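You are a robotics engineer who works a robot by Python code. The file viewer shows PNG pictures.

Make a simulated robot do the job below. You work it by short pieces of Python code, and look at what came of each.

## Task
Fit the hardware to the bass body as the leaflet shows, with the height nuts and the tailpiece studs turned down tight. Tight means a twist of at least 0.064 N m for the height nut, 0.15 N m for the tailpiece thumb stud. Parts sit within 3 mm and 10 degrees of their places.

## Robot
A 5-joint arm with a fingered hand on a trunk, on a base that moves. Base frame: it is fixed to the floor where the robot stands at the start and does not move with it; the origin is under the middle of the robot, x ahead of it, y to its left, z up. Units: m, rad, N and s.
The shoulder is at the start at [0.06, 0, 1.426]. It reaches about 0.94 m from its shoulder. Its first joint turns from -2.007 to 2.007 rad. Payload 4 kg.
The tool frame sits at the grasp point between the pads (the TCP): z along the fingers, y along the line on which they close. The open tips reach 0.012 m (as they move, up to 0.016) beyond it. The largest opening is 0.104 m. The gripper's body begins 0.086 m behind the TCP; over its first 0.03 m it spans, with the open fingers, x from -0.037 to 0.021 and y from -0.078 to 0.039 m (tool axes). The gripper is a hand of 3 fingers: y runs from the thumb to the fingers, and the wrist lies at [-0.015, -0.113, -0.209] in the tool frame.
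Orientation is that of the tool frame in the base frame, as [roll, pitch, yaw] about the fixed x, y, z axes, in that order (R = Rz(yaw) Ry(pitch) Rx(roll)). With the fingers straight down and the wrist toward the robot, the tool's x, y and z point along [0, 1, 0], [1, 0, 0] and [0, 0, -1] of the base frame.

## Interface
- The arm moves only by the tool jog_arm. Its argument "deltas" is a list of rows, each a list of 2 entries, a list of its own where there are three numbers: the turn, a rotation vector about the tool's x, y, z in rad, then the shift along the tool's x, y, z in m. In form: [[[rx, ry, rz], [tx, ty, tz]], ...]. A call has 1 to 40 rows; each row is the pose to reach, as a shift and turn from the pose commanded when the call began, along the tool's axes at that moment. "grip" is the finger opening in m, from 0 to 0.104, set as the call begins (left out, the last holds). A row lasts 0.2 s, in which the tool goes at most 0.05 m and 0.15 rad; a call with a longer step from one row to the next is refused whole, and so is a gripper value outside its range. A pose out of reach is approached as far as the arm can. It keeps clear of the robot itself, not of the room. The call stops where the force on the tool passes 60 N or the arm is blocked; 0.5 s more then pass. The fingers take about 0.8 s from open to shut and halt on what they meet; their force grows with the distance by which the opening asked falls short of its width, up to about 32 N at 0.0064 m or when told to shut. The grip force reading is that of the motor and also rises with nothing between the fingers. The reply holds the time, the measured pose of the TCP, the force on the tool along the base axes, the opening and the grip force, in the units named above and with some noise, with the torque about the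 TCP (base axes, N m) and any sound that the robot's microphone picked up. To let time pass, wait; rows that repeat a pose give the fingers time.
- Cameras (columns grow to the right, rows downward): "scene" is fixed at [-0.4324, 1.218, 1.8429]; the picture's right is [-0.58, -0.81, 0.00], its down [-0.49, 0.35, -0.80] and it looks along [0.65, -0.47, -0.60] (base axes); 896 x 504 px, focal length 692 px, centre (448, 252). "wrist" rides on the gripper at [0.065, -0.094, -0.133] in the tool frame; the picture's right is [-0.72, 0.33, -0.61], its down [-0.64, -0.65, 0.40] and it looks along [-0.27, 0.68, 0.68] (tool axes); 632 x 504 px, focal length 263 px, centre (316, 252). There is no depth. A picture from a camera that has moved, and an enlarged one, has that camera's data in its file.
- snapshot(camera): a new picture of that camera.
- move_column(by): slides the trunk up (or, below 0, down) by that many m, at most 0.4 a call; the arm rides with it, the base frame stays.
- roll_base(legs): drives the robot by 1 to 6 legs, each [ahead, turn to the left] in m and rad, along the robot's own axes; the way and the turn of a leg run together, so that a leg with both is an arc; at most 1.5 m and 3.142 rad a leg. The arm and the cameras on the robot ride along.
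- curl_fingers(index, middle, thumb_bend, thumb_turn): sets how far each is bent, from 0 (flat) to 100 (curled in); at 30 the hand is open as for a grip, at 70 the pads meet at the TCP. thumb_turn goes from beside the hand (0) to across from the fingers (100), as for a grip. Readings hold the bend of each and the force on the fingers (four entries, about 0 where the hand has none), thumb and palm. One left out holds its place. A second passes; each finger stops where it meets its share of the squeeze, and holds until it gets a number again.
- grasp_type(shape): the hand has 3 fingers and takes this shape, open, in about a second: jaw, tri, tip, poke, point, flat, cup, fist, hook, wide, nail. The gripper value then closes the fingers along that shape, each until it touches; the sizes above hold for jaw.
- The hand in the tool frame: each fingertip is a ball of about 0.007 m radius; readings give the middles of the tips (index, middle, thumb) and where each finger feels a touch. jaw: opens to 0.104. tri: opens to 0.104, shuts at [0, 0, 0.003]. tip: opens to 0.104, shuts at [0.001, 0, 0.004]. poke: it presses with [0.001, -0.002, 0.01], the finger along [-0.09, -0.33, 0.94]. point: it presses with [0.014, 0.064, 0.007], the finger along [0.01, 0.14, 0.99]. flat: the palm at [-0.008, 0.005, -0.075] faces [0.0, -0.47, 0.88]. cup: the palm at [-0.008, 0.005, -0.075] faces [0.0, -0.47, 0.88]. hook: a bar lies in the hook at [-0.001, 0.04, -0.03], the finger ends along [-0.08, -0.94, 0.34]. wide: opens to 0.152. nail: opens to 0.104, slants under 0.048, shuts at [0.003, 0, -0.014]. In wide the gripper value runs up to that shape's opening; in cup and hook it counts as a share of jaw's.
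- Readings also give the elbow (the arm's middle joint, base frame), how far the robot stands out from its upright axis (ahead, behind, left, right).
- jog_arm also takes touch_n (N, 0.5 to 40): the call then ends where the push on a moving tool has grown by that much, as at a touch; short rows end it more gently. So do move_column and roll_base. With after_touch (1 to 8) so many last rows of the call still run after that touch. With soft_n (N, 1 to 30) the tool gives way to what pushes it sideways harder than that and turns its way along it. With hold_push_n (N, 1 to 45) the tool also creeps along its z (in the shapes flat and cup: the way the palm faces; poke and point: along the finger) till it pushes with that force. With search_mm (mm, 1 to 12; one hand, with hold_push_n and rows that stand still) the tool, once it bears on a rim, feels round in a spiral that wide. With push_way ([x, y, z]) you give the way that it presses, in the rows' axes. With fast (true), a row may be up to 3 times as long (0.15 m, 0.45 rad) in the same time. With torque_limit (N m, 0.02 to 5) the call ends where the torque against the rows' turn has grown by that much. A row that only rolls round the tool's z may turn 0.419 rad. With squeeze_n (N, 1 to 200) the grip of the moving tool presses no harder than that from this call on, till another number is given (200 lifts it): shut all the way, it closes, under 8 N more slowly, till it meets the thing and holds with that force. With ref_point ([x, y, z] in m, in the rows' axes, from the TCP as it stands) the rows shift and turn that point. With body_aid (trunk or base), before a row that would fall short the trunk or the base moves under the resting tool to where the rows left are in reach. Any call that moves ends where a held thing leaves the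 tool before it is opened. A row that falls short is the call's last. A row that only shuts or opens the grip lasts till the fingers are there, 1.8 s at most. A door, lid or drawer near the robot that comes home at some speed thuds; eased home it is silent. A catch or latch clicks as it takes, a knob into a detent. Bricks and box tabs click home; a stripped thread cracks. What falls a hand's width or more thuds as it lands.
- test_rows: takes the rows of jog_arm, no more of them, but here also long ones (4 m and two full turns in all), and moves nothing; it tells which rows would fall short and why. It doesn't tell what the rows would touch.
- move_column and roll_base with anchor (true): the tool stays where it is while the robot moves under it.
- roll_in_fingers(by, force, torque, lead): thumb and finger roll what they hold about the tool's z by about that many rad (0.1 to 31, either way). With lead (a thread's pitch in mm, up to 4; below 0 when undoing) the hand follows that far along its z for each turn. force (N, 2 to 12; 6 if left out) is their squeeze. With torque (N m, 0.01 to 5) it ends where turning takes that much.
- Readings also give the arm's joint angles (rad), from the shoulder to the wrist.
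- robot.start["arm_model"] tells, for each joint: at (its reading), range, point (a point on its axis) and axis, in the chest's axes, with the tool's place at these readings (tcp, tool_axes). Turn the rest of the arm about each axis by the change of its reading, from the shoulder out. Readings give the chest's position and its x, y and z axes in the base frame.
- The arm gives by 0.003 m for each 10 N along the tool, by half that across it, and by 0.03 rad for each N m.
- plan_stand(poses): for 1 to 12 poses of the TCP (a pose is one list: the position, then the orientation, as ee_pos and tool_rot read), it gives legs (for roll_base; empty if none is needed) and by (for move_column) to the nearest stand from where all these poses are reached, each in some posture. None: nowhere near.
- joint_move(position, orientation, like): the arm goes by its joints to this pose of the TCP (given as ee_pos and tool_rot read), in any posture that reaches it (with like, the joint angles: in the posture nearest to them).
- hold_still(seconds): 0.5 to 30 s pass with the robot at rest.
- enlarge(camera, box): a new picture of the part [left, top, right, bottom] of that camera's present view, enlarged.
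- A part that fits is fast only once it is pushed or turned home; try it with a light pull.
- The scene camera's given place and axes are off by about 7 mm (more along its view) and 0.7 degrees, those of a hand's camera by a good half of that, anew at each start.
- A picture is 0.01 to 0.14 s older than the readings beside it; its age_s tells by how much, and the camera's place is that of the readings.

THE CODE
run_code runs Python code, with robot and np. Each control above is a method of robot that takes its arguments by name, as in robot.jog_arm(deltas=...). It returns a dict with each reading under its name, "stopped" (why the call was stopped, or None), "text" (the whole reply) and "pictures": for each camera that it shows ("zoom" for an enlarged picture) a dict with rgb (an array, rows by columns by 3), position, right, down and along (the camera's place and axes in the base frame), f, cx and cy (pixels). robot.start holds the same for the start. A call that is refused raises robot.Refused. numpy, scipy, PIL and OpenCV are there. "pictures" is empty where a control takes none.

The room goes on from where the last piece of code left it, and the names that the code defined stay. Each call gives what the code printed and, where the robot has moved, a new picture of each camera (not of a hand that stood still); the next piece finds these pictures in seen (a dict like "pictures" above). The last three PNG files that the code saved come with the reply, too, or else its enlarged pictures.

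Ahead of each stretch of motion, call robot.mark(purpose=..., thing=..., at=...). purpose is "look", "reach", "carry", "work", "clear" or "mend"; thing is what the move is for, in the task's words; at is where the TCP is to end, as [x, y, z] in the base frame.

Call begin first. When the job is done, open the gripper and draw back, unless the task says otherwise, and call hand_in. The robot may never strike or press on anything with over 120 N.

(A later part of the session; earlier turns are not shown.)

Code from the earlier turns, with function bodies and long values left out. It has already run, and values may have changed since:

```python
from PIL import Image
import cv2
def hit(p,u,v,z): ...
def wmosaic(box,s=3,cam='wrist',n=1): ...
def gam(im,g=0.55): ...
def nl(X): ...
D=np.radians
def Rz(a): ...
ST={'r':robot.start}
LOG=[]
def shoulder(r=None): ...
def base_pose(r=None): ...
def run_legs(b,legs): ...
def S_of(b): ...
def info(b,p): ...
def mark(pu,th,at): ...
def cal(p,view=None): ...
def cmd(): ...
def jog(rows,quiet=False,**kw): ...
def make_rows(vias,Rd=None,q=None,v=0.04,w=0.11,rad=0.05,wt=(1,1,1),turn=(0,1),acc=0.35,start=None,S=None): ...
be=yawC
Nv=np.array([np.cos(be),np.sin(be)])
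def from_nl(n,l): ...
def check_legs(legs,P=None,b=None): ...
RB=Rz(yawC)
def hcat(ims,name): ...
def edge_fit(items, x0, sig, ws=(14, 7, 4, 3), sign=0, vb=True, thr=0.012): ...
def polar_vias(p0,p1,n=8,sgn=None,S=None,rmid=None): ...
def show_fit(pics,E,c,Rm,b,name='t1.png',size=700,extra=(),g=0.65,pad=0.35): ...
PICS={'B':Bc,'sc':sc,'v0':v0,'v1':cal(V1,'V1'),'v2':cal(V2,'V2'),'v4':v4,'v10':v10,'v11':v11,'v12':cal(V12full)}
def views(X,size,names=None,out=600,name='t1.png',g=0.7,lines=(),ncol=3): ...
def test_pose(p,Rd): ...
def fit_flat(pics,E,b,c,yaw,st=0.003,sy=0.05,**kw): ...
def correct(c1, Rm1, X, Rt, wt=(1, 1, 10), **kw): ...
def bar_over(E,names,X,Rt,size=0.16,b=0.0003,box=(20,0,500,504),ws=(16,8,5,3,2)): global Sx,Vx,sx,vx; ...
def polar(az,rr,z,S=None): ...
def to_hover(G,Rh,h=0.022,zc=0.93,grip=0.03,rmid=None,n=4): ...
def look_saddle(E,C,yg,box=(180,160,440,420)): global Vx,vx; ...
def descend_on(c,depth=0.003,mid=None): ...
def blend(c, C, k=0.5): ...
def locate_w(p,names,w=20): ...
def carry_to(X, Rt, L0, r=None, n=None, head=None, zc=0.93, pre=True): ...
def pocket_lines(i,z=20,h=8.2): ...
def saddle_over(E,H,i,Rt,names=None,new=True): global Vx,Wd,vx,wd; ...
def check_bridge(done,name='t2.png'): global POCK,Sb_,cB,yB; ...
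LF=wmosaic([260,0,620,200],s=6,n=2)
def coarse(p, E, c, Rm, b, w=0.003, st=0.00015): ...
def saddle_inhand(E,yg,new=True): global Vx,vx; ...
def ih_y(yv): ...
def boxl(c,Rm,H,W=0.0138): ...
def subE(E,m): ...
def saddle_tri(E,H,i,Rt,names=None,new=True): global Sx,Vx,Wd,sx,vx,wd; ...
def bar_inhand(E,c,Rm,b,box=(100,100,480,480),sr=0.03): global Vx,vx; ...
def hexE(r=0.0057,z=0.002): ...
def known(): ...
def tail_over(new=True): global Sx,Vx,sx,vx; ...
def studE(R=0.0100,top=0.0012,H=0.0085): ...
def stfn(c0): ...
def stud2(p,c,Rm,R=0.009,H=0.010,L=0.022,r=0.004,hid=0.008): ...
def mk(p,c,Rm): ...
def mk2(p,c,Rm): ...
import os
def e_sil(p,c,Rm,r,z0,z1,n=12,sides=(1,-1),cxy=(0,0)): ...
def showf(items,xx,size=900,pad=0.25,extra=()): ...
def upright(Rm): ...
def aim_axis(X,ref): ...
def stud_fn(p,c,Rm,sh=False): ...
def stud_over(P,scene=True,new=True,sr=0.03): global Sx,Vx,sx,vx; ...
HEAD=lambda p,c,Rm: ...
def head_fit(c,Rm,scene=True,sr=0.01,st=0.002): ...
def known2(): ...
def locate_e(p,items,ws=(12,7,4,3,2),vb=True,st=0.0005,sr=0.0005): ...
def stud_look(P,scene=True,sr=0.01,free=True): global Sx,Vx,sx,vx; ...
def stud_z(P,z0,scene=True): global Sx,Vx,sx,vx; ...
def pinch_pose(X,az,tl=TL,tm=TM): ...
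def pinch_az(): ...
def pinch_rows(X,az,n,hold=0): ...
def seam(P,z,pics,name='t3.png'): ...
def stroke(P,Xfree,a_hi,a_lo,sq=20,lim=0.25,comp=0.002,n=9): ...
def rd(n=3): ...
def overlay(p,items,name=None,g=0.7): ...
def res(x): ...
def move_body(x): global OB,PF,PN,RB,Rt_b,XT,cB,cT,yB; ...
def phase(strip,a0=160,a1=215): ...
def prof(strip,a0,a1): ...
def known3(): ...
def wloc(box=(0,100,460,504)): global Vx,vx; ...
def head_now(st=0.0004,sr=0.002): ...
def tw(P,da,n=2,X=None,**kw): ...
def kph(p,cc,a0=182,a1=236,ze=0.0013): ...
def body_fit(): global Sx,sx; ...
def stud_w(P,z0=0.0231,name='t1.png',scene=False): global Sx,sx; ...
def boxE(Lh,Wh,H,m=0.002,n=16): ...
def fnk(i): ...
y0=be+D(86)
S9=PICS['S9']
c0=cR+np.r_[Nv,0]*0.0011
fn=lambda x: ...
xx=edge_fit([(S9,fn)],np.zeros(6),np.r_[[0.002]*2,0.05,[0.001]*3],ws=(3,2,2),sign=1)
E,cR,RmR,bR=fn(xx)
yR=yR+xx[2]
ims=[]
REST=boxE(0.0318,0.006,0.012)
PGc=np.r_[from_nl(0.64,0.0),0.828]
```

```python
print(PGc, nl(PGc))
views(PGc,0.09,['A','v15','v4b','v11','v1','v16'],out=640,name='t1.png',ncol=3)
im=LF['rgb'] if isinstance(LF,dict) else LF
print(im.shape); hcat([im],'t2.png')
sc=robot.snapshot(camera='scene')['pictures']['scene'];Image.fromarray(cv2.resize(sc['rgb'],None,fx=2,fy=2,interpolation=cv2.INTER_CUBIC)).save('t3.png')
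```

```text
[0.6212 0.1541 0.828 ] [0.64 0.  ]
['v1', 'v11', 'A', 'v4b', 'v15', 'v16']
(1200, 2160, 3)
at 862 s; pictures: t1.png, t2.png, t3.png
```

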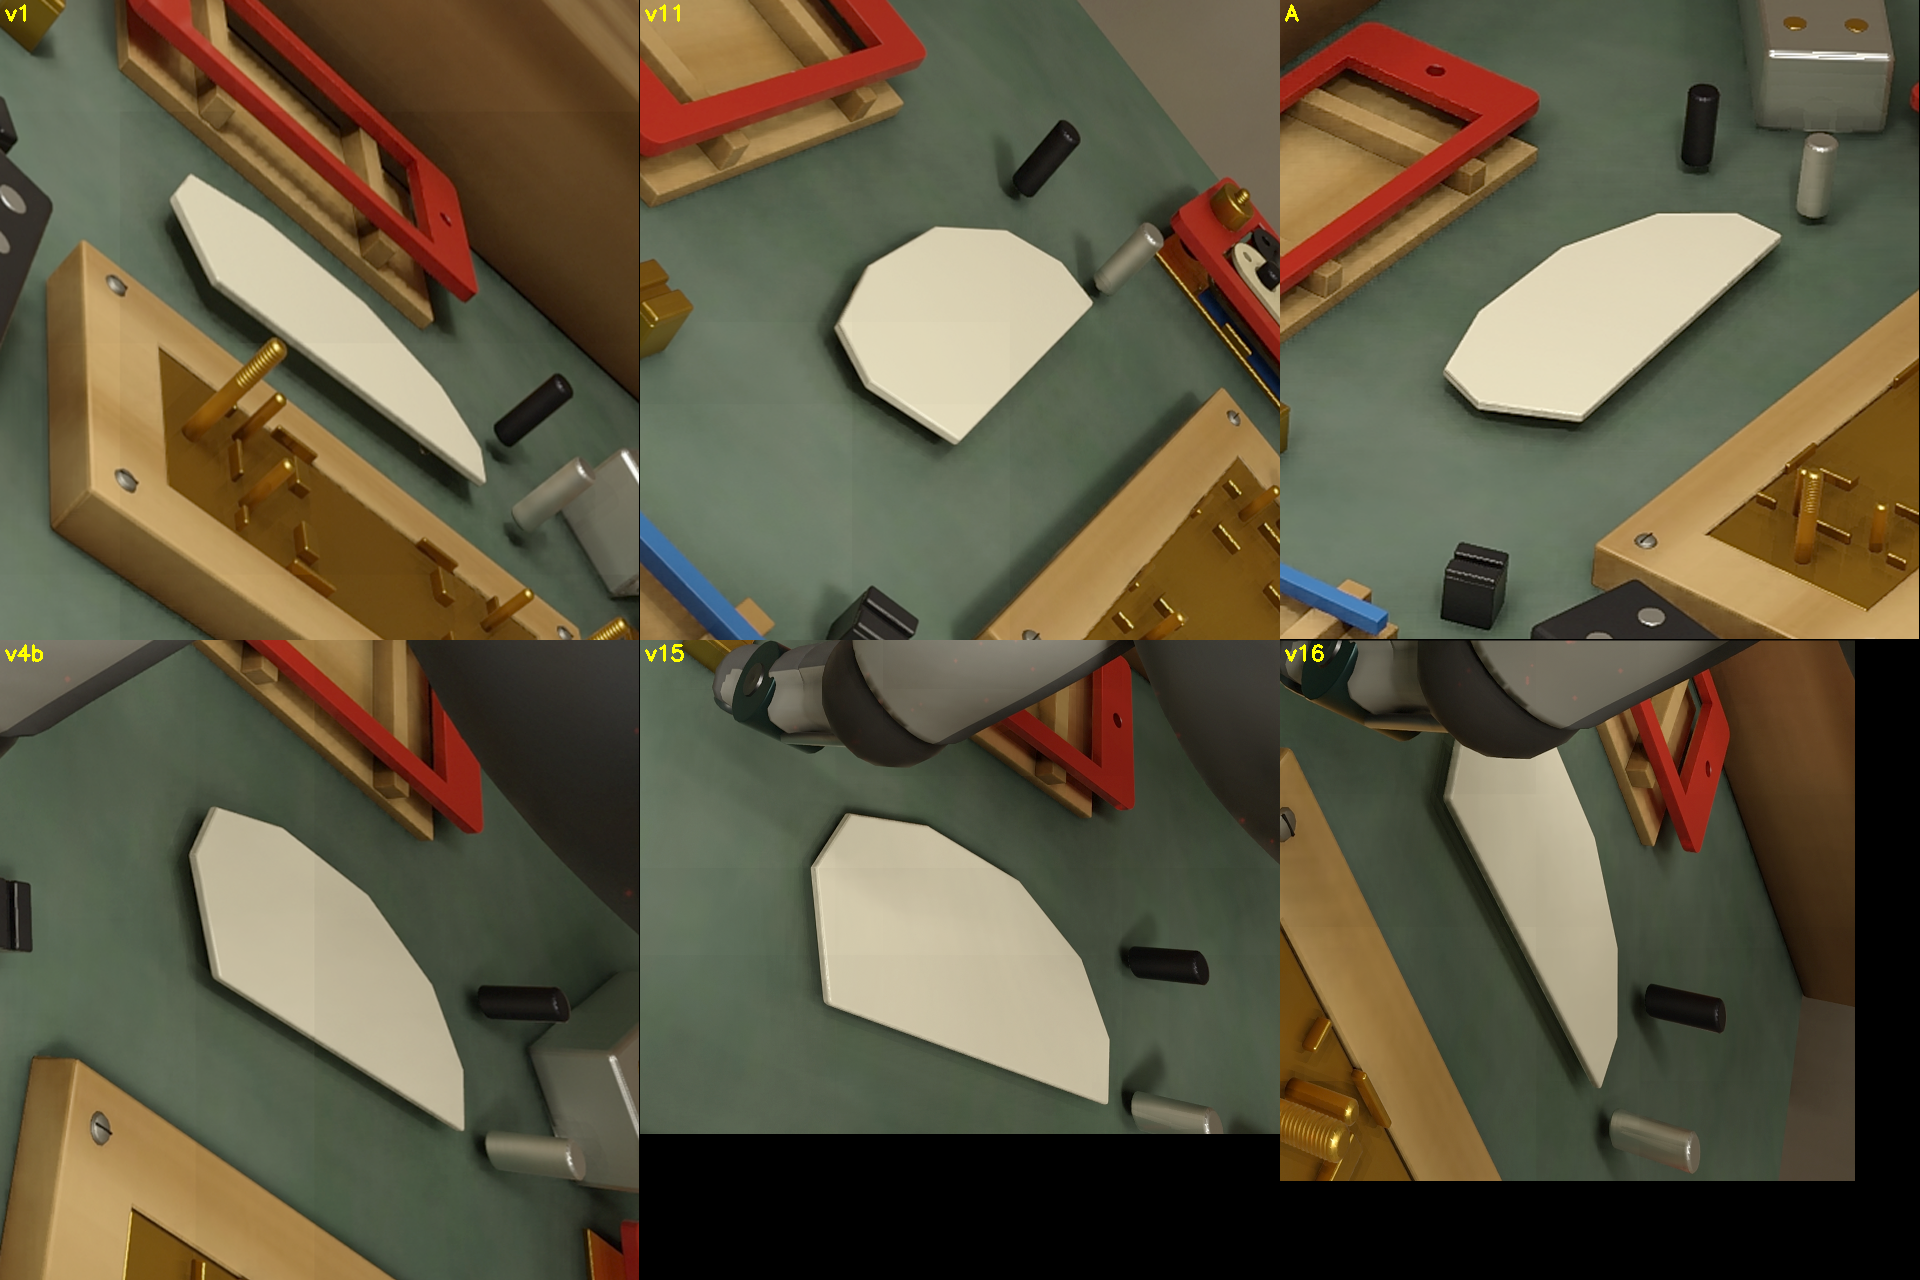

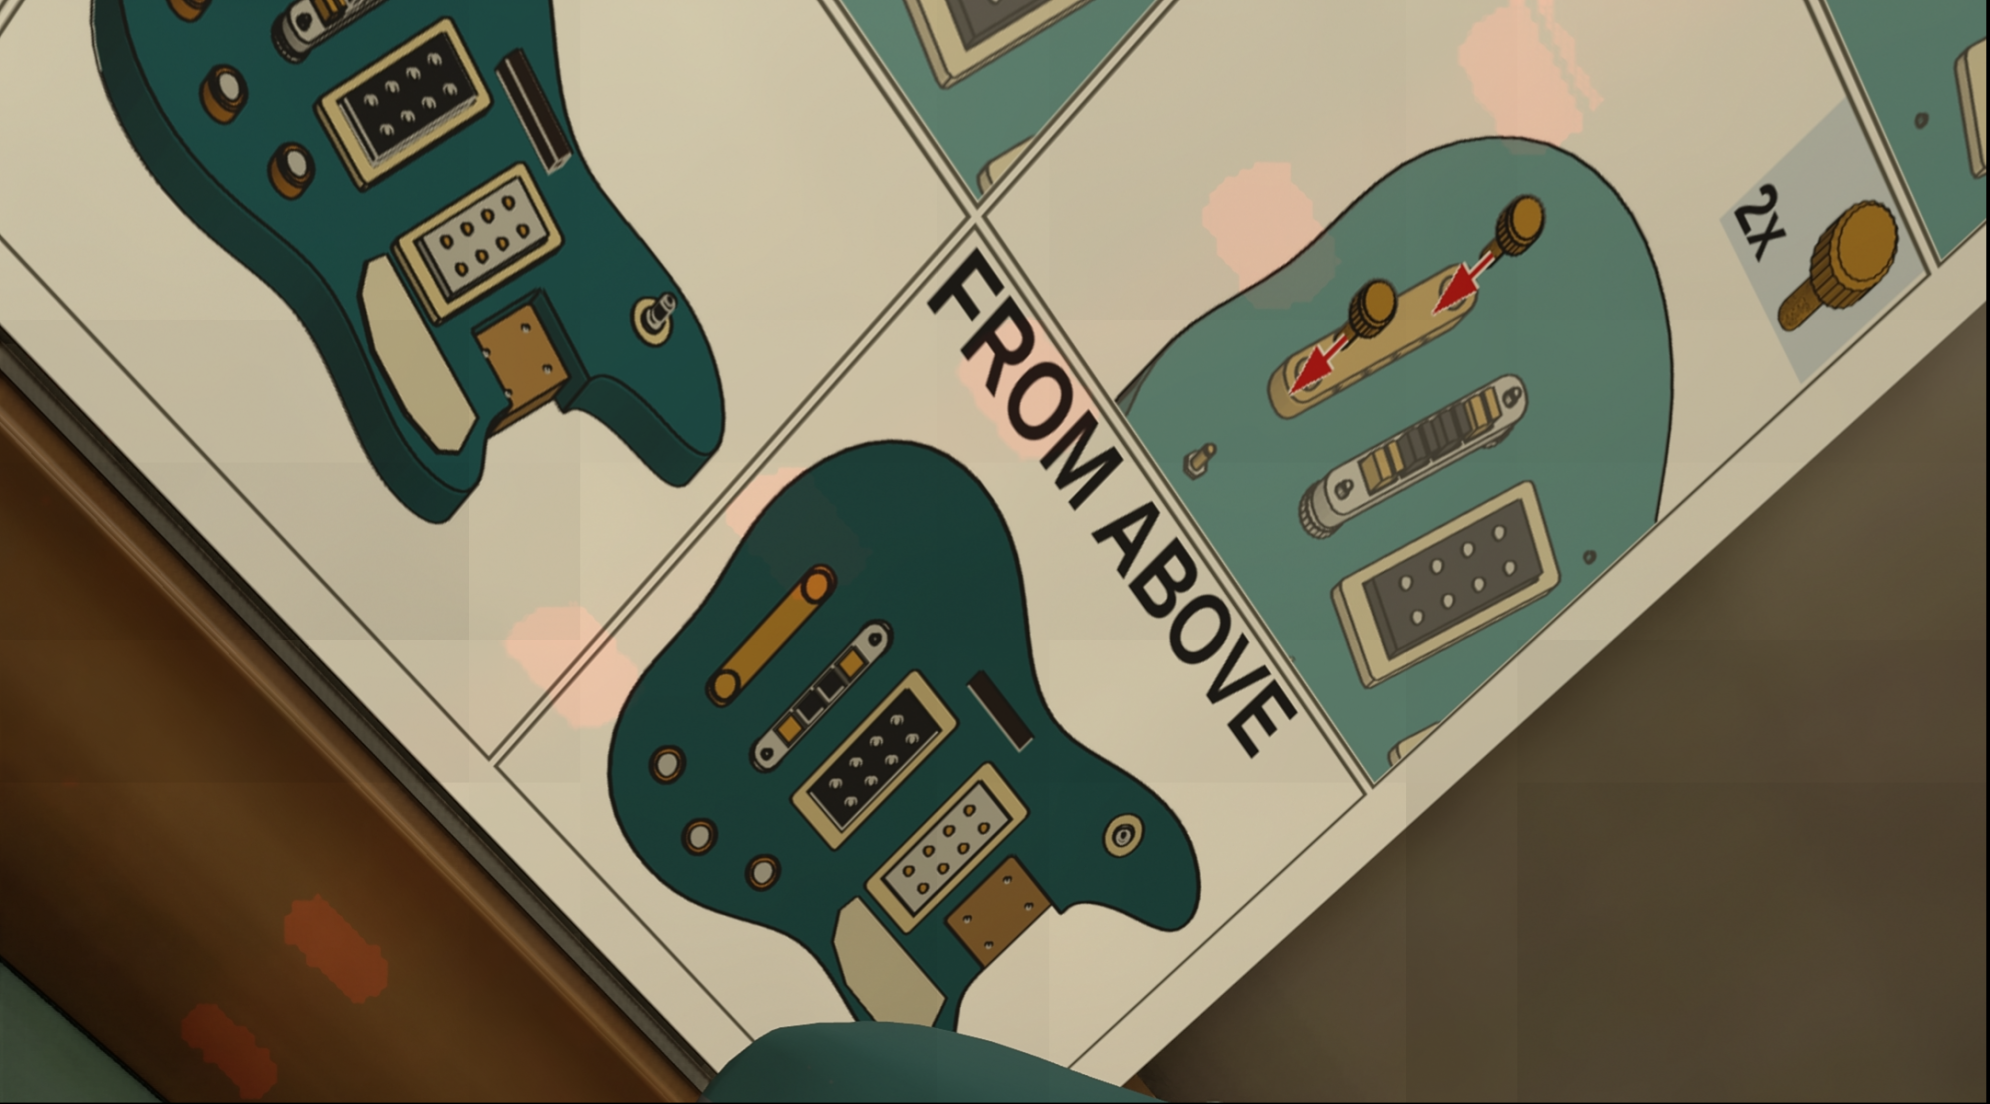

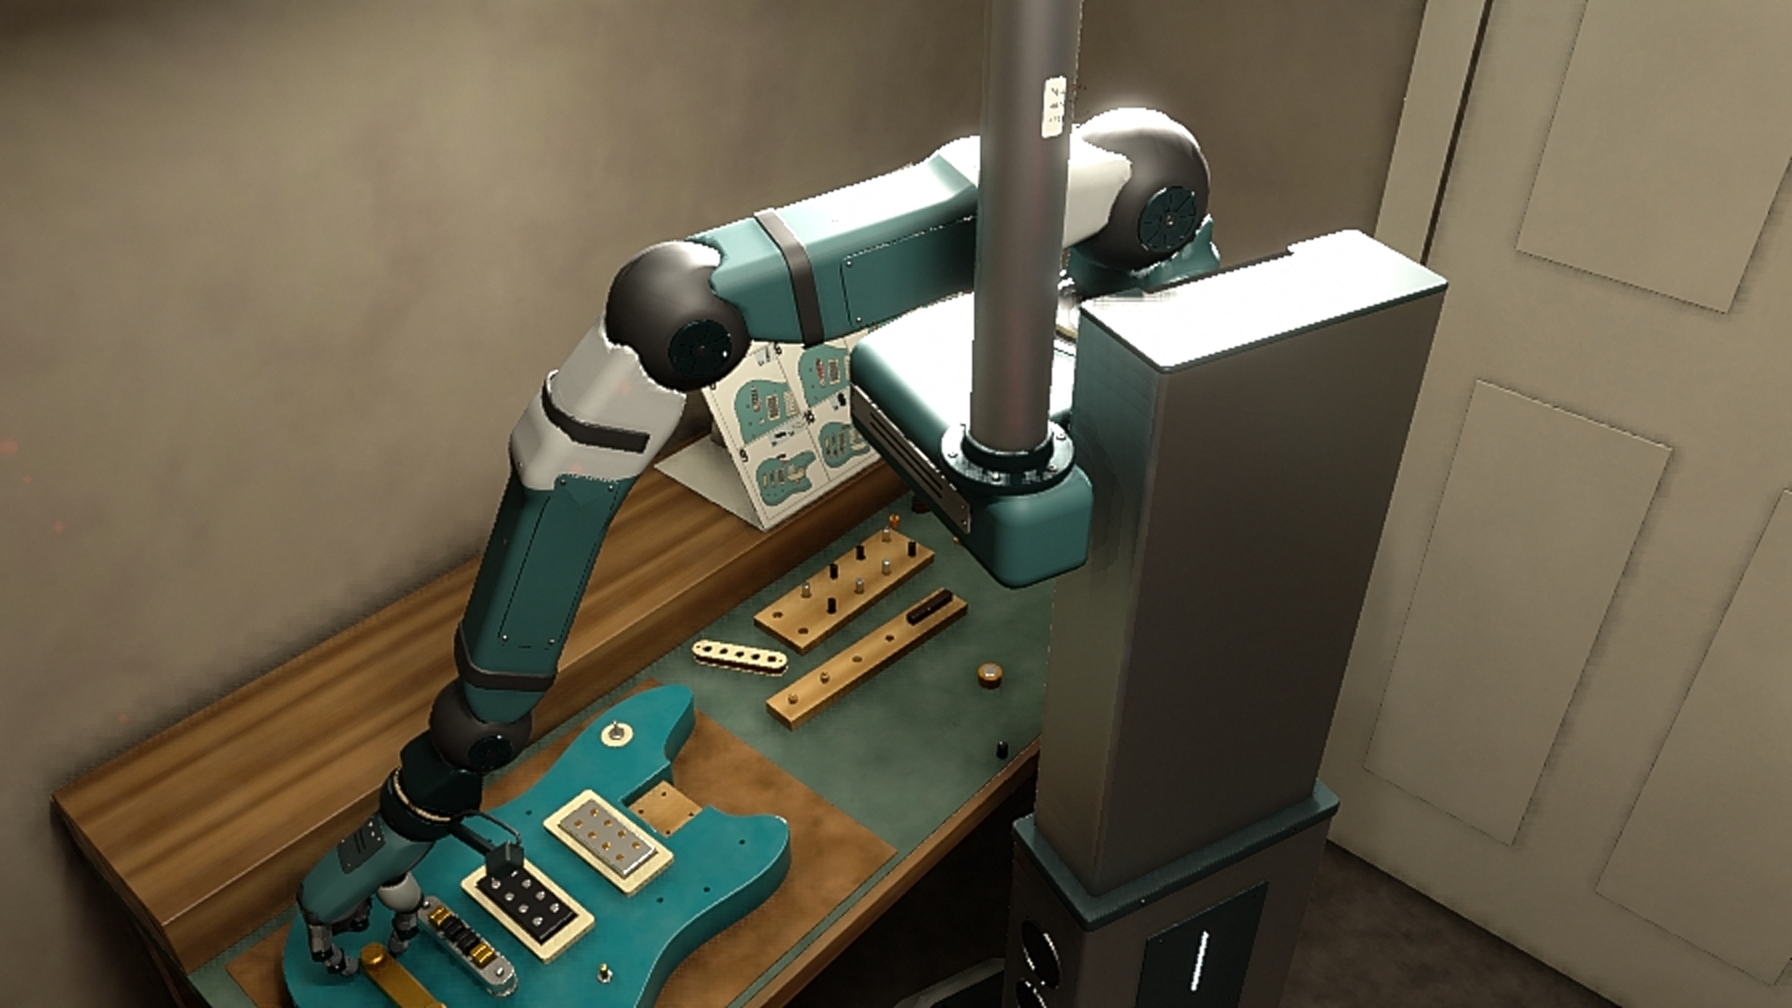

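```python
L9=wmosaic([365,195,445,262],s=6,cam='scene',n=3)
Image.fromarray(cv2.resize(L9['rgb'],None,fx=3,fy=3,interpolation=cv2.INTER_CUBIC)).save('t1.png')
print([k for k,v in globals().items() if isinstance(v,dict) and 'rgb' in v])
import os; print(sorted(os.listdir('.')))
```

```text
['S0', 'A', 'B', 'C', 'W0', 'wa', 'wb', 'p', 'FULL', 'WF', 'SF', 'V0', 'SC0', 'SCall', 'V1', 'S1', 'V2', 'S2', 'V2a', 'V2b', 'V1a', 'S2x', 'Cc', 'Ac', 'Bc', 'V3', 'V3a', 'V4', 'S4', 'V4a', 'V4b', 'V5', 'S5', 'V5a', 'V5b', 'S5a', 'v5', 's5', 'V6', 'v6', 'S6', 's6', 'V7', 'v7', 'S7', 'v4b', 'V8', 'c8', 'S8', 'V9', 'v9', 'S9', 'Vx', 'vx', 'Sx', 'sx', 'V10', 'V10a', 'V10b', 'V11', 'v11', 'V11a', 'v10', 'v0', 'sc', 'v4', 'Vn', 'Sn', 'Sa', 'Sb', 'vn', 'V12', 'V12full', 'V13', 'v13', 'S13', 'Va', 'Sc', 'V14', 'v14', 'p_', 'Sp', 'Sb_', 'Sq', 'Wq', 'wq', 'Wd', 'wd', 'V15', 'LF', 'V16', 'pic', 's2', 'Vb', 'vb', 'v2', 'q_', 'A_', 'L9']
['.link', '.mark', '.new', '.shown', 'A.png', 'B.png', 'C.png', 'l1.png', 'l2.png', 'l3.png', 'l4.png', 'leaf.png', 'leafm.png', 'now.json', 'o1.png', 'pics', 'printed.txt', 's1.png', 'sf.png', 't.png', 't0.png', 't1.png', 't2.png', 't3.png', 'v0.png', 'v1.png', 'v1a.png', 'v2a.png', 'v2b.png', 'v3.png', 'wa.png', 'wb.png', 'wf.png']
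at 862 s; pictures: t1.png
```

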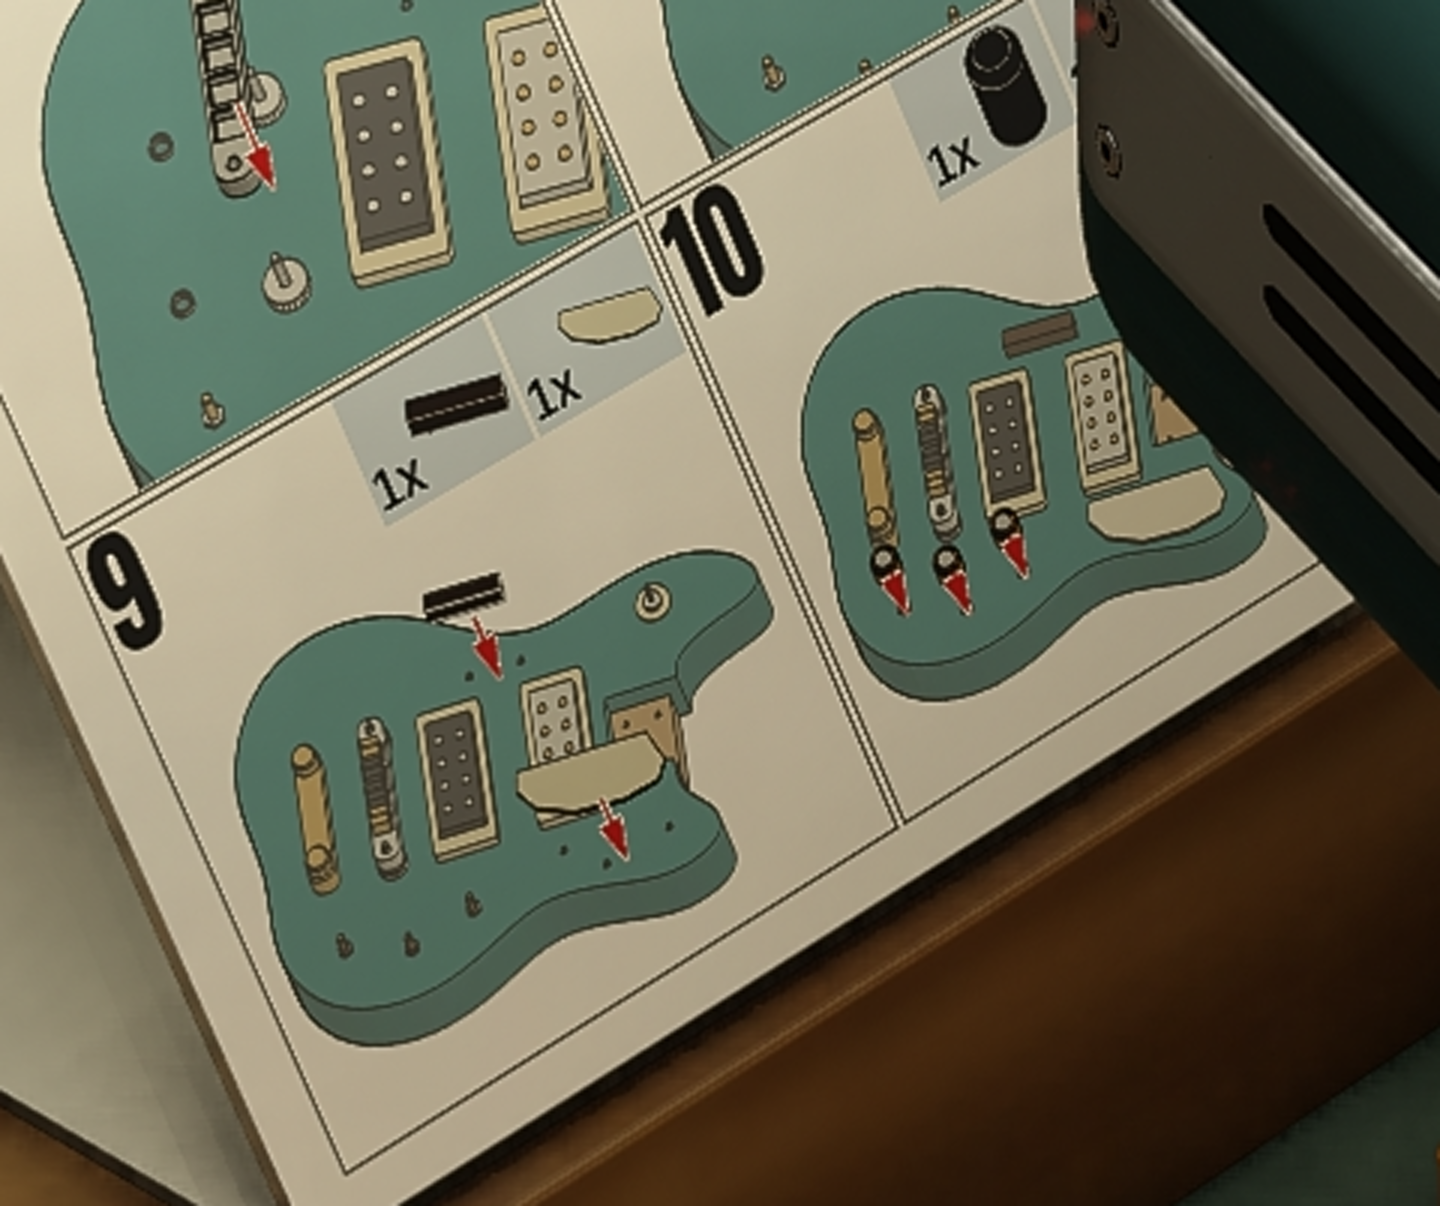

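```python
sc_=cal(robot.snapshot(camera='scene')['pictures']['scene']);b=base_pose()
def tobase(X,b): return Rz(-b[2])@(np.asarray(X)-np.r_[b[:2],0])
for z in (1.3,1.35,1.4,1.45):
    print(z,[np.round(tobase(hit(sc_,u,v,z),b)[:2],3).tolist() for u,v in [(540,152.5),(582.5,185),(723.5,142.5),(677.5,116)]],'mast',np.round(tobase(hit(sc_,505,225,z-0.05),b),3))
print(nl(sc_['position']))
r=ST['r'];print({k:r[k] for k in r if k not in('pictures','text')})
print(robot.start['arm_model'])
```

```text
1.3 [[0.119, -0.011], [0.004, -0.01], [0.003, -0.302], [0.116, -0.305]] mast [0.029 0.11  1.25 ]
1.35 [[0.044, 0.045], [-0.061, 0.046], [-0.061, -0.219], [0.042, -0.222]] mast [-0.032  0.151  1.3  ]
1.4 [[-0.031, 0.101], [-0.125, 0.102], [-0.125, -0.136], [-0.033, -0.139]] mast [-0.093  0.192  1.35 ]
1.45 [[-0.106, 0.157], [-0.189, 0.158], [-0.19, -0.054], [-0.108, -0.056]] mast [-0.154  0.233  1.4  ]
[-0.1244  1.2811]
{'stopped': 'it turns too hard, or the strokes slip, at about 0.18 N m', 't': 861.8, 'ee_pos': [0.3711, 1.1741, 0.8879], 'tool_rot': [3.075, 0.042, 2.992], 'contact_force': [-0.8, 0.6, -0.4], 'mean force': [0.12, 0.44, 1.22], 'torque': [-0.01, 0.0, 0.02], 'finger_gap': 0.0223, 'grip_force': 0.1, 'shape': 'tip', 'bend': [62.0, 95.0, 61.0, 100.0], 'finger forces': [0.1, 0.0, 0.0, 0.0, 0.0, 0.1], 'fingertips': [[0.0041, 0.0168, 0.0038], [-0.0085, -0.0033, -0.0505], [-0.0036, -0.0212, 0.0021]], 'joint angles': [-1.482, 1.552, 0.0, 1.154, 0.0, -0.278, -0.066], 'elbow': [0.3219, 0.8662, 1.3948], 'trunk travel left (down, up)': [-0.939, 0.051], 'robot x, y, heading': [0.1919, 0.5395, -0.115], 'stands out': [0.286, 0.286, 0.69, 0.326], 'chest position': [0.1947, 0.5419, 1.4259], 'chest axes': [[0.9936, -0.1131, 0.0], [0.1131, 0.9936, -0.0002], [0.0001, 0.0002, 1.0]], 'stops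 so far': '1, the hardest at 80 N', 'fingers rolled': 0.384, 'strokes': 2}
{'at': [-1.21126, 1.53955, 0.0, 2.23402, 0.0, -1.27776, 0.00942], 'range': [[-1.95477, 1.95477], [-0.31416, 2.70526], [0.0, 0.0], [0.03491, 2.56563], [0.0, 0.0], [-2.00713, 2.00713], [-3.00197, 3.00197]], 'point': [[0.06, -0.0003, -0.0999], [0.06, -0.0003, 0.0001], [0.0958, 0.095, 0.0033], [0.1797, 0.3183, -0.0266], [0.1668, 0.2838, -0.1403], [0.1166, 0.1505, -0.3349], [0.1315, 0.1899, -0.3908]], 'axis': [[0.0, 0.0002, -1.0], [-0.9361, 0.3518, 0.0001], [0.0, 0.0, 0.0], [-0.9361, 0.3518, 0.0001], [0.0, 0.0, 0.0], [-0.9361, 0.3518, 0.0001], [0.2117, 0.5634, -0.7986]], 'slides': [False, False, False, False, False, False, False], 'tcp': [0.1422, 0.2623, -0.544], 'tool_axes': [[-0.9334, 0.3588, 0.0057], [0.3588, 0.9334, 0.0001], [-0.0053, 0.0021, -1.0]]}
at 862 s; pictures: none, as the robot has not moved
```

```python
last=None
for r in LOG:
    if 'shape' not in r: continue
    if 90<r['t']<215 or 545<r['t']<640:
        print(r['t'],r['shape'],np.round(r['ee_pos'],4),np.round(r['tool_rot'],2),'gap',r['finger_gap'],'gf',r['grip_force'],'F',r['contact_force'],'ff',r['finger forces'],(r['stopped'] or '')[:40])
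```

```text
96.7 wide [-0.6303  0.6966  0.9094] [ 3.14  0.   -1.17] gap 0.0943 gf 0.1 F [-0.3, 0.0, 0.1] ff [0.0, 0.1, 0.0, 0.0, 0.1, 0.0] 
102.5 wide [0.4567 0.4048 0.9093] [-3.14  0.    0.38] gap 0.0943 gf 0.0 F [0.3, -0.3, 0.0] ff [0.0, 0.0, 0.0, 0.0, 0.1, 0.0] 
104.0 wide [0.4549 0.3943 0.8329] [3.13 0.   0.37] gap 0.128 gf 0.0 F [0.3, -0.9, -0.3] ff [0.0, 0.0, 0.0, 0.1, 0.0, 0.0] 
105.5 wide [0.455  0.3943 0.8333] [3.13 0.   0.37] gap 0.1144 gf 9.9 F [0.2, -0.4, 1.4] ff [6.5, 4.3, 0.1, 0.0, 10.7, 0.0] 
106.8 wide [0.454  0.3952 0.8697] [3.13 0.   0.37] gap 0.0932 gf 0.1 F [-0.4, 0.0, -0.9] ff [0.0, 0.1, 0.0, 0.0, 0.1, 0.0] stopped in row 5: the held thing left th
112.1 wide [0.457  0.3822 0.8349] [ 3.14 -0.01  0.34] gap 0.1278 gf 0.1 F [0.2, -0.1, 9.4] ff [0.1, 0.0, 0.0, 0.0, 9.3, 0.1] 
113.5 wide [0.4514 0.3962 0.8307] [ 3.13 -0.01  0.34] gap 0.1277 gf 0.0 F [0.5, 0.4, -0.3] ff [0.0, 0.0, 0.1, 0.0, 0.0, 0.0] 
115.1 wide [0.4515 0.3964 0.831 ] [ 3.13 -0.01  0.34] gap 0.117 gf 10.1 F [-0.7, 0.7, 2.5] ff [5.7, 3.4, 0.1, 0.0, 8.9, 0.1] 
117.1 wide [0.4504 0.3964 0.9195] [ 3.13 -0.01  0.34] gap 0.1176 gf 10.0 F [-0.1, 0.2, -1.1] ff [7.1, 4.5, 0.1, 0.0, 11.6, 0.1] 
119.5 wide [-0.04    0.3298  0.918 ] [ 3.13 -0.01 -0.04] gap 0.1181 gf 9.8 F [0.3, 0.0, 0.2] ff [6.6, 3.2, 0.0, 0.0, 9.9, 0.1] 
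125.1 wide [0.3792 0.962  0.8864] [ 3.13 -0.05  1.81] gap 0.1161 gf 10.2 F [0.8, 0.0, -0.3] ff [6.2, 3.1, 0.0, 0.0, 9.2, 0.0] 
126.1 wide [0.3819 0.9638 0.8864] [ 3.14 -0.05  1.81] gap 0.1161 gf 10.0 F [0.1, 0.2, 0.0] ff [6.3, 2.9, 0.1, 0.1, 9.3, 0.1] 
128.1 wide [0.3826 0.964  0.8767] [ 3.14 -0.05  1.81] gap 0.116 gf 10.2 F [0.2, 0.1, 0.8] ff [5.7, 3.2, 0.0, 0.0, 9.3, 0.1] stopped in row 7: the force on the tool 
129.0 wide [0.3822 0.9642 0.8737] [ 3.14 -0.05  1.82] gap 0.1167 gf 10.3 F [-1.8, -0.2, 5.9] ff [5.7, 3.6, 0.1, 0.1, 10.4, 0.0] 
129.5 wide [0.3824 0.9647 0.8754] [ 3.14 -0.05  1.82] gap 0.1166 gf 9.6 F [0.2, -0.1, -1.0] ff [6.2, 3.4, 0.1, 0.1, 9.3, 0.0] 
130.8 wide [0.3825 0.9646 0.8758] [ 3.14 -0.05  1.82] gap 0.1263 gf 0.2 F [0.5, -0.4, 0.0] ff [0.0, 0.1, 0.0, 0.1, 0.0, 0.0] 
131.9 wide [0.3812 0.9653 0.8915] [ 3.13 -0.01  1.88] gap 0.1248 gf 0.1 F [-0.6, 0.0, -0.7] ff [0.0, 0.1, 0.0, 0.0, 0.1, 0.0] 
133.7 wide [0.3838 0.9644 0.8912] [ 3.13 -0.01  1.88] gap 0.0949 gf 0.0 F [-0.3, 0.4, -0.7] ff [0.0, 0.1, 0.0, 0.1, 0.0, 0.1] 
135.4 wide [0.3838 0.9652 0.8823] [ 3.12 -0.    1.89] gap 0.0932 gf 0.1 F [-3.1, 1.4, 20.1] ff [0.0, 14.7, 0.0, 0.0, 5.4, 0.1] 
136.5 wide [0.3824 0.9643 0.9346] [ 3.14 -0.    1.88] gap 0.0906 gf 0.0 F [-0.9, 0.7, -0.4] ff [0.0, 0.0, 0.0, 0.0, 0.1, 0.0] 
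137.4 tip [0.3824 0.9644 0.9337] [ 3.14 -0.    1.88] gap 0.0975 gf 0.0 F [-0.5, -0.9, -0.5] ff [0.0, 0.0, 0.0, 0.0, 0.1, 0.0] 
140.3 tip [0.4696 0.7202 0.8813] [-3.14  0.    1.38] gap 0.0364 gf 0.0 F [0.3, -0.3, 0.4] ff [0.0, 0.0, 0.1, 0.1, 0.0, 0.0] 
141.5 tip [0.47   0.7204 0.8507] [-3.14  0.    1.38] gap 0.0364 gf 0.0 F [-0.4, 0.1, -0.3] ff [0.1, 0.0, 0.1, 0.1, 0.0, 0.0] 
143.6 tip [0.4699 0.7205 0.8508] [-3.14  0.    1.38] gap 0.0204 gf 8.3 F [0.1, -0.7, 0.1] ff [7.8, 0.1, 0.0, 0.0, 7.8, 0.0] 
147.3 tip [0.3962 1.1212 0.9016] [3.14 0.   2.16] gap 0.0204 gf 8.1 F [-0.3, 0.6, -0.3] ff [7.6, 0.0, 0.1, 0.0, 7.5, 0.0] 
148.0 tip [0.3955 1.1211 0.8964] [3.14 0.   2.16] gap 0.0204 gf 8.0 F [0.1, -0.1, -0.7] ff [7.7, 0.0, 0.0, 0.1, 7.6, 0.0] 
150.4 tip [0.3958 1.1189 0.8776] [ 3.14 -0.    2.16] gap 0.0202 gf 7.8 F [0.3, 0.4, 1.5] ff [11.0, 0.0, 0.0, 0.0, 7.1, 0.1] 
150.7 tip [0.3958 1.1189 0.8777] [ 3.14 -0.    2.16] gap 0.0202 gf 7.6 F [0.7, 0.4, -1.9] ff [8.6, 0.0, 0.0, 0.1, 7.1, 0.1] 
169.3 tip [0.3947 1.122  0.8771] [ 3.14 -0.    2.16] gap 0.0287 gf 0.0 F [0.0, 0.3, -0.5] ff [0.0, 0.0, 0.0, 0.0, 0.0, 0.0] 
546.2 tip [0.2078 0.9179 0.9398] [ 3.14  0.3  -2.75] gap 0.0229 gf 0.0 F [0.4, 0.3, -0.2] ff [0.1, 0.0, 0.0, 0.0, 0.1, 0.0] 
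553.0 tip [0.4357 0.556  0.9393] [3.14 0.3  1.76] gap 0.0229 gf 0.1 F [-0.3, 0.0, 0.6] ff [0.0, 0.0, 0.0, 0.1, 0.1, 0.0] 
554.2 tip [0.4374 0.5585 0.8642] [3.14 0.29 1.76] gap 0.0344 gf 0.0 F [-0.1, -0.5, 0.1] ff [0.0, 0.1, 0.0, 0.1, 0.0, 0.0] 
555.6 tip [0.44   0.5586 0.8331] [3.14 0.29 1.76] gap 0.0344 gf 0.1 F [0.4, -0.2, 0.6] ff [0.8, 0.1, 0.0, 0.0, 0.1, 0.0] 
557.1 tip [0.4399 0.5587 0.8331] [3.14 0.29 1.76] gap 0.0181 gf 12.7 F [-0.6, 0.2, -0.5] ff [11.5, 0.0, 0.1, 0.0, 11.2, 0.1] 
558.4 tip [0.4386 0.559  0.8578] [3.14 0.29 1.76] gap 0.018 gf 13.0 F [-0.2, 0.4, -2.1] ff [11.0, 0.1, 0.0, 0.1, 11.0, 0.1] 
559.8 tip [0.4397 0.5593 0.9368] [3.14 0.29 1.76] gap 0.018 gf 12.5 F [-0.2, 0.1, -2.1] ff [11.0, 0.0, 0.0, 0.0, 11.1, 0.1] 
562.7 tip [0.5894 0.8414 0.9362] [3.14 0.29 2.68] gap 0.0177 gf 13.2 F [-0.5, -0.8, -1.2] ff [10.9, 0.0, 0.0, 0.1, 10.9, 0.0] 
566.0 tip [0.3304 1.1643 0.8853] [ 3.1   0.3  -2.91] gap 0.0176 gf 12.8 F [-0.4, 0.0, -1.7] ff [10.8, 0.0, 0.1, 0.0, 10.9, 0.0] 
566.9 tip [0.3336 1.1617 0.882 ] [ 3.11  0.3  -2.91] gap 0.0176 gf 13.1 F [0.3, -0.7, -1.5] ff [10.9, 0.1, 0.0, 0.0, 10.9, 0.0] 
567.2 tip [0.3319 1.1638 0.8817] [ 3.11  0.3  -2.91] gap 0.0176 gf 12.8 F [-0.2, 0.3, -1.8] ff [10.9, 0.0, 0.1, 0.1, 10.9, 0.0] 
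568.7 tip [0.3309 1.1633 0.8779] [ 3.11  0.3  -2.91] gap 0.0176 gf 12.9 F [0.1, 0.6, -0.9] ff [10.7, 0.0, 0.1, 0.0, 11.2, 0.1] stopped in row 5: the force on the tool 
570.0 tip [0.3321 1.1626 0.8776] [ 3.11  0.3  -2.91] gap 0.033 gf 0.2 F [-0.1, -0.3, 0.6] ff [0.0, 0.0, 0.1, 0.0, 0.5, 0.2] 
574.5 tip [0.4848 0.6313 0.8791] [ 3.14 -0.    1.9 ] gap 0.0319 gf 0.1 F [-0.1, 0.4, 0.7] ff [0.0, 0.0, 0.0, 0.0, 0.0, 0.0] 
575.9 tip [0.4867 0.6302 0.8519] [3.14 0.   1.9 ] gap 0.0319 gf 0.2 F [-0.8, 0.2, 0.9] ff [0.1, 0.1, 0.1, 0.0, 0.1, 0.1] 
578.0 tip [0.4868 0.6301 0.852 ] [3.14 0.   1.9 ] gap 0.0135 gf 7.9 F [0.4, 0.1, 0.2] ff [7.8, 0.0, 0.0, 0.0, 7.6, 0.0] 
579.6 tip [0.4867 0.6284 0.8949] [3.14 0.   1.9 ] gap 0.0135 gf 7.8 F [0.7, 0.2, 0.0] ff [7.8, 0.0, 0.1, 0.0, 7.6, 0.0] 
583.6 tip [0.3768 1.1719 0.9155] [ 3.08 -0.04  2.88] gap 0.0135 gf 8.1 F [-0.3, 0.2, -0.1] ff [7.4, 0.1, 0.0, 0.0, 7.3, 0.1] 
584.7 tip [0.3741 1.172  0.8984] [ 3.08 -0.04  2.88] gap 0.0135 gf 7.9 F [-0.3, 0.2, -0.4] ff [7.4, 0.0, 0.0, 0.0, 7.4, 0.1] 
585.3 tip [0.3756 1.1721 0.8956] [ 3.08 -0.03  2.88] gap 0.0135 gf 8.2 F [-0.5, -0.2, -0.2] ff [7.3, 0.1, 0.0, 0.1, 7.4, 0.0] 
587.5 tip [0.3764 1.1736 0.8902] [ 3.08 -0.03  2.88] gap 0.0153 gf 7.7 F [1.2, 1.1, 0.8] ff [8.6, 0.1, 0.0, 0.0, 7.1, 0.0] stopped in row 8: the force on the tool 
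588.0 tip [0.3763 1.1735 0.8902] [ 3.08 -0.03  2.88] gap 0.0153 gf 7.7 F [1.1, 1.7, 1.1] ff [8.7, 0.0, 0.1, 0.0, 7.1, 0.0] 
589.3 tip [0.376  1.1731 0.8899] [ 3.08 -0.03  2.88] gap 0.0261 gf 0.1 F [-0.2, 1.0, -0.3] ff [0.0, 0.1, 0.0, 0.0, 0.0, 0.0] 
590.2 tip [0.3749 1.1726 0.8912] [ 3.1  -0.    2.93] gap 0.0263 gf 0.0 F [0.6, 0.5, -0.2] ff [0.0, 0.0, 0.1, 0.0, 0.1, 0.0]
at 862 s; pictures: none, as the robot has not moved
```

```python
b=base_pose();print(nl(b),np.degrees(b[2]-be),nl(shoulder()))
azR=np.degrees(yR-be) ; print('yR',azR, 'azb',np.degrees(np.arctan2(RB[1,0],RB[0,0])-be))
for x0 in ([-0.28,D(111.4)],[-0.32,D(111.4)],[-0.36,D(111.4)]):
    c=run_legs(b,[x0]);info(c,cR);S=S_of(c);print('  az',np.degrees(np.arctan2(cR[1]-S[1],cR[0]-S[0])-be));check_legs([x0])
p0,Rc=cmd();H=np.r_[cR[:2],0.95]
up=np.r_[p0[:2],0.95]
V=[up]+polar_vias(up,H,6,rmid=0.40)
print([np.round(nl(v),2).tolist() for v in V])
rows=make_rows(V,q=[0,0],v=0.045,rad=0.025,turn=(0.1,0.9));print(len(rows));print(robot.test_rows(deltas=rows)['text'])
```

```text
[0.3194 0.4791] -20.42564349947707 [0.3757 0.4581]
yR 85.57864697621507 azb 0.5367191732637794
base nl [0.1252 0.3417] head 91.0 r 0.491 q1 -92.9
  az -1.8926786279711614
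  clear {'legL': 0.336, 'legR': 0.33, 'wall': 0.382, 'edge': 0.099, 'stool': 0.588}
base nl [0.0974 0.322 ] head 91.0 r 0.518 q1 -90.6
  az 0.3788958759280268
  clear {'legL': 0.335, 'legR': 0.329, 'wall': 0.362, 'edge': 0.099, 'stool': 0.588}
base nl [0.0697 0.3024] head 91.0 r 0.546 q1 -88.6
  az 2.4186897526462636
  clear {'legL': 0.335, 'legR': 0.329, 'wall': 0.342, 'edge': 0.099, 'stool': 0.588}
[[0.64, 1.05], [0.72, 0.9], [0.75, 0.75], [0.74, 0.62], [0.71, 0.52], [0.67, 0.44], [0.61, 0.39]]
21
every row is in reach
fingertips at the last pose, as now bent (base frame): [[0.521, 0.524, 0.946], [0.5, 0.514, 1.0], [0.482, 0.52, 0.947]]
at 862 s; pictures: scene, wrist
```

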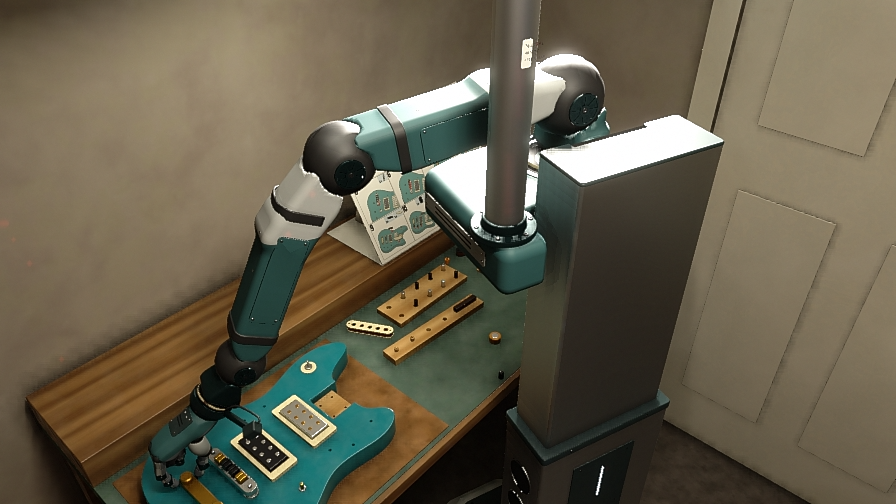

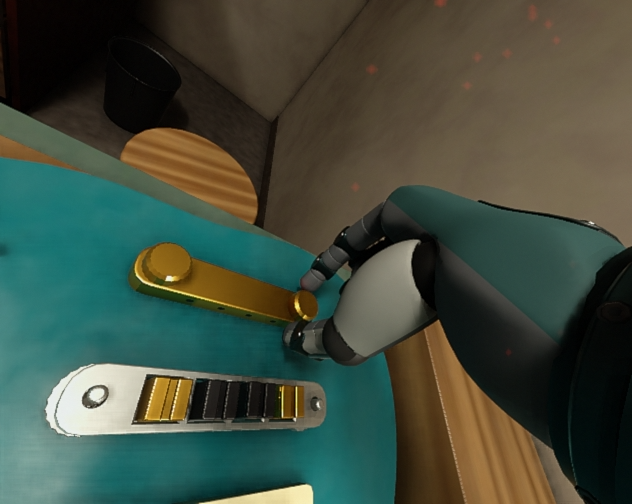

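```python
p0,Rc=cmd();H=np.r_[cR[:2],0.935]
mark('clear','tailpiece thumb stud',np.r_[p0[:2],0.92])
r=jog([[[0,0,0],[0,0,0]]]+[[[0,0,0],(Rc.T@np.array([0,0,z])).tolist()] for z in(0.004,0.012,0.024,0.04)],grip=0.029,squeeze_n=200)
if not r['stopped']:
    p0,Rc=cmd();up=np.r_[p0[:2],0.95]
    V=[up]+polar_vias(up,H,6,rmid=0.375)
    rows=make_rows(V,q=[0,0],v=0.045,rad=0.025,turn=(0.1,0.9));t=robot.test_rows(deltas=rows)['text'];print(t)
    if t.startswith('every'):
        mark('reach','thumb rest',cR);jog(rows)
```

```text
t 863.5 p [0.371  1.1745 0.9286] yawY 81.54 z [0.0527 0.0613] F [-0.1, -0.7, 0.4] T [0.01, 0.01, 0.01] gap 0.0267 gf 0.1 ff [0.0, 0.0, 0.0, 0.1, 0.0, 0.1] | stops so far: 1, the hardest at 80 N
every row is in reach
fingertips at the last pose, as now bent (base frame): [[0.525, 0.521, 0.931], [0.5, 0.514, 0.982], [0.482, 0.525, 0.932]]
t 867.8 p [0.5028 0.5217 0.9359] yawY -6.58 z [0.0007 0.0029] F [-0.2, 0.0, 0.3] T [-0.01, 0.02, 0.0] gap 0.0267 gf 0.0 ff [0.0, 0.0, 0.0, 0.1, 0.0, 0.1] | stops so far: 1, the hardest at 80 N
at 868 s; pictures: scene, wrist
```

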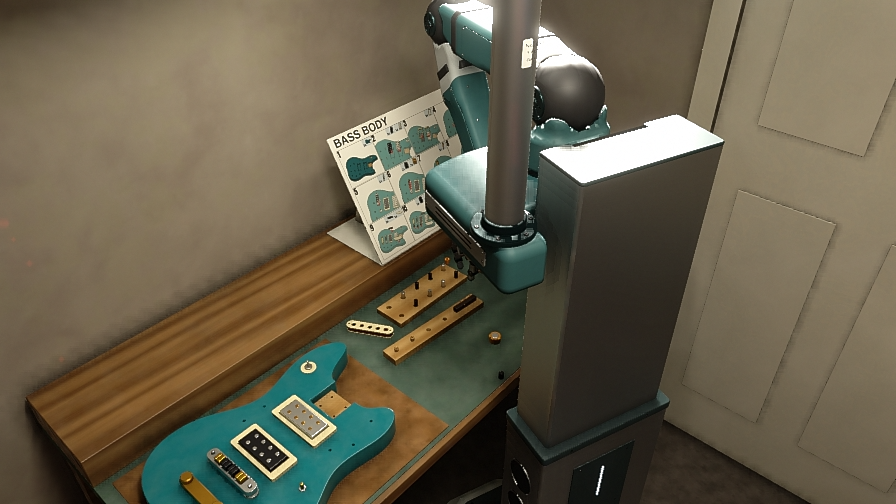

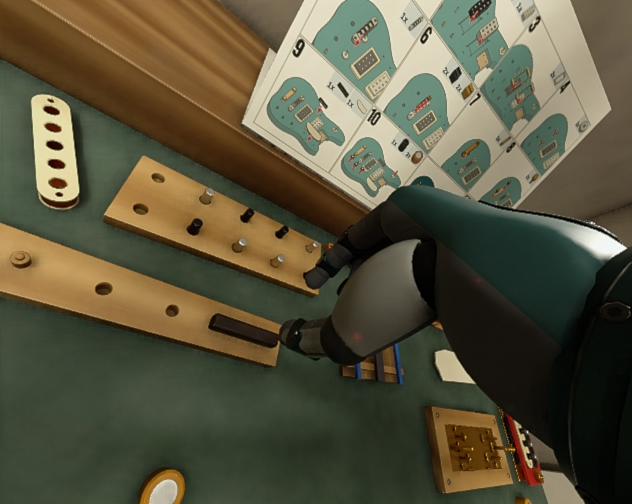

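```python
L10=wmosaic([240,60,450,210],s=6,n=1);hcat([gam(L10['rgb'],0.9)],'t2.png')
V17=wmosaic([0,130,340,400],s=4);v17=cal(V17);PICS['v17']=v17
dB_=body_fit()
c_,y_=fit_flat([v17],REST,0.002,cR,yR,sign=1,ws=(6,4,3,2));print(c_,np.round((c_-cR)*1000,2),np.degrees(y_-be))
show_fit([v17],REST,c_,Rz(y_),0.002,size=900)
```

```text
21 body moved [-0.02 -0.04  0.32] res max, med 0.16 0.04
edge fit n 39 inl 33 med 0.35 sd [0.08 0.09 3.93]
[0.5034 0.5212 0.8468] [-0.25 -0.87  0.  ] 85.47018456072068
at 868 s; pictures: t2.png, t1.png
```

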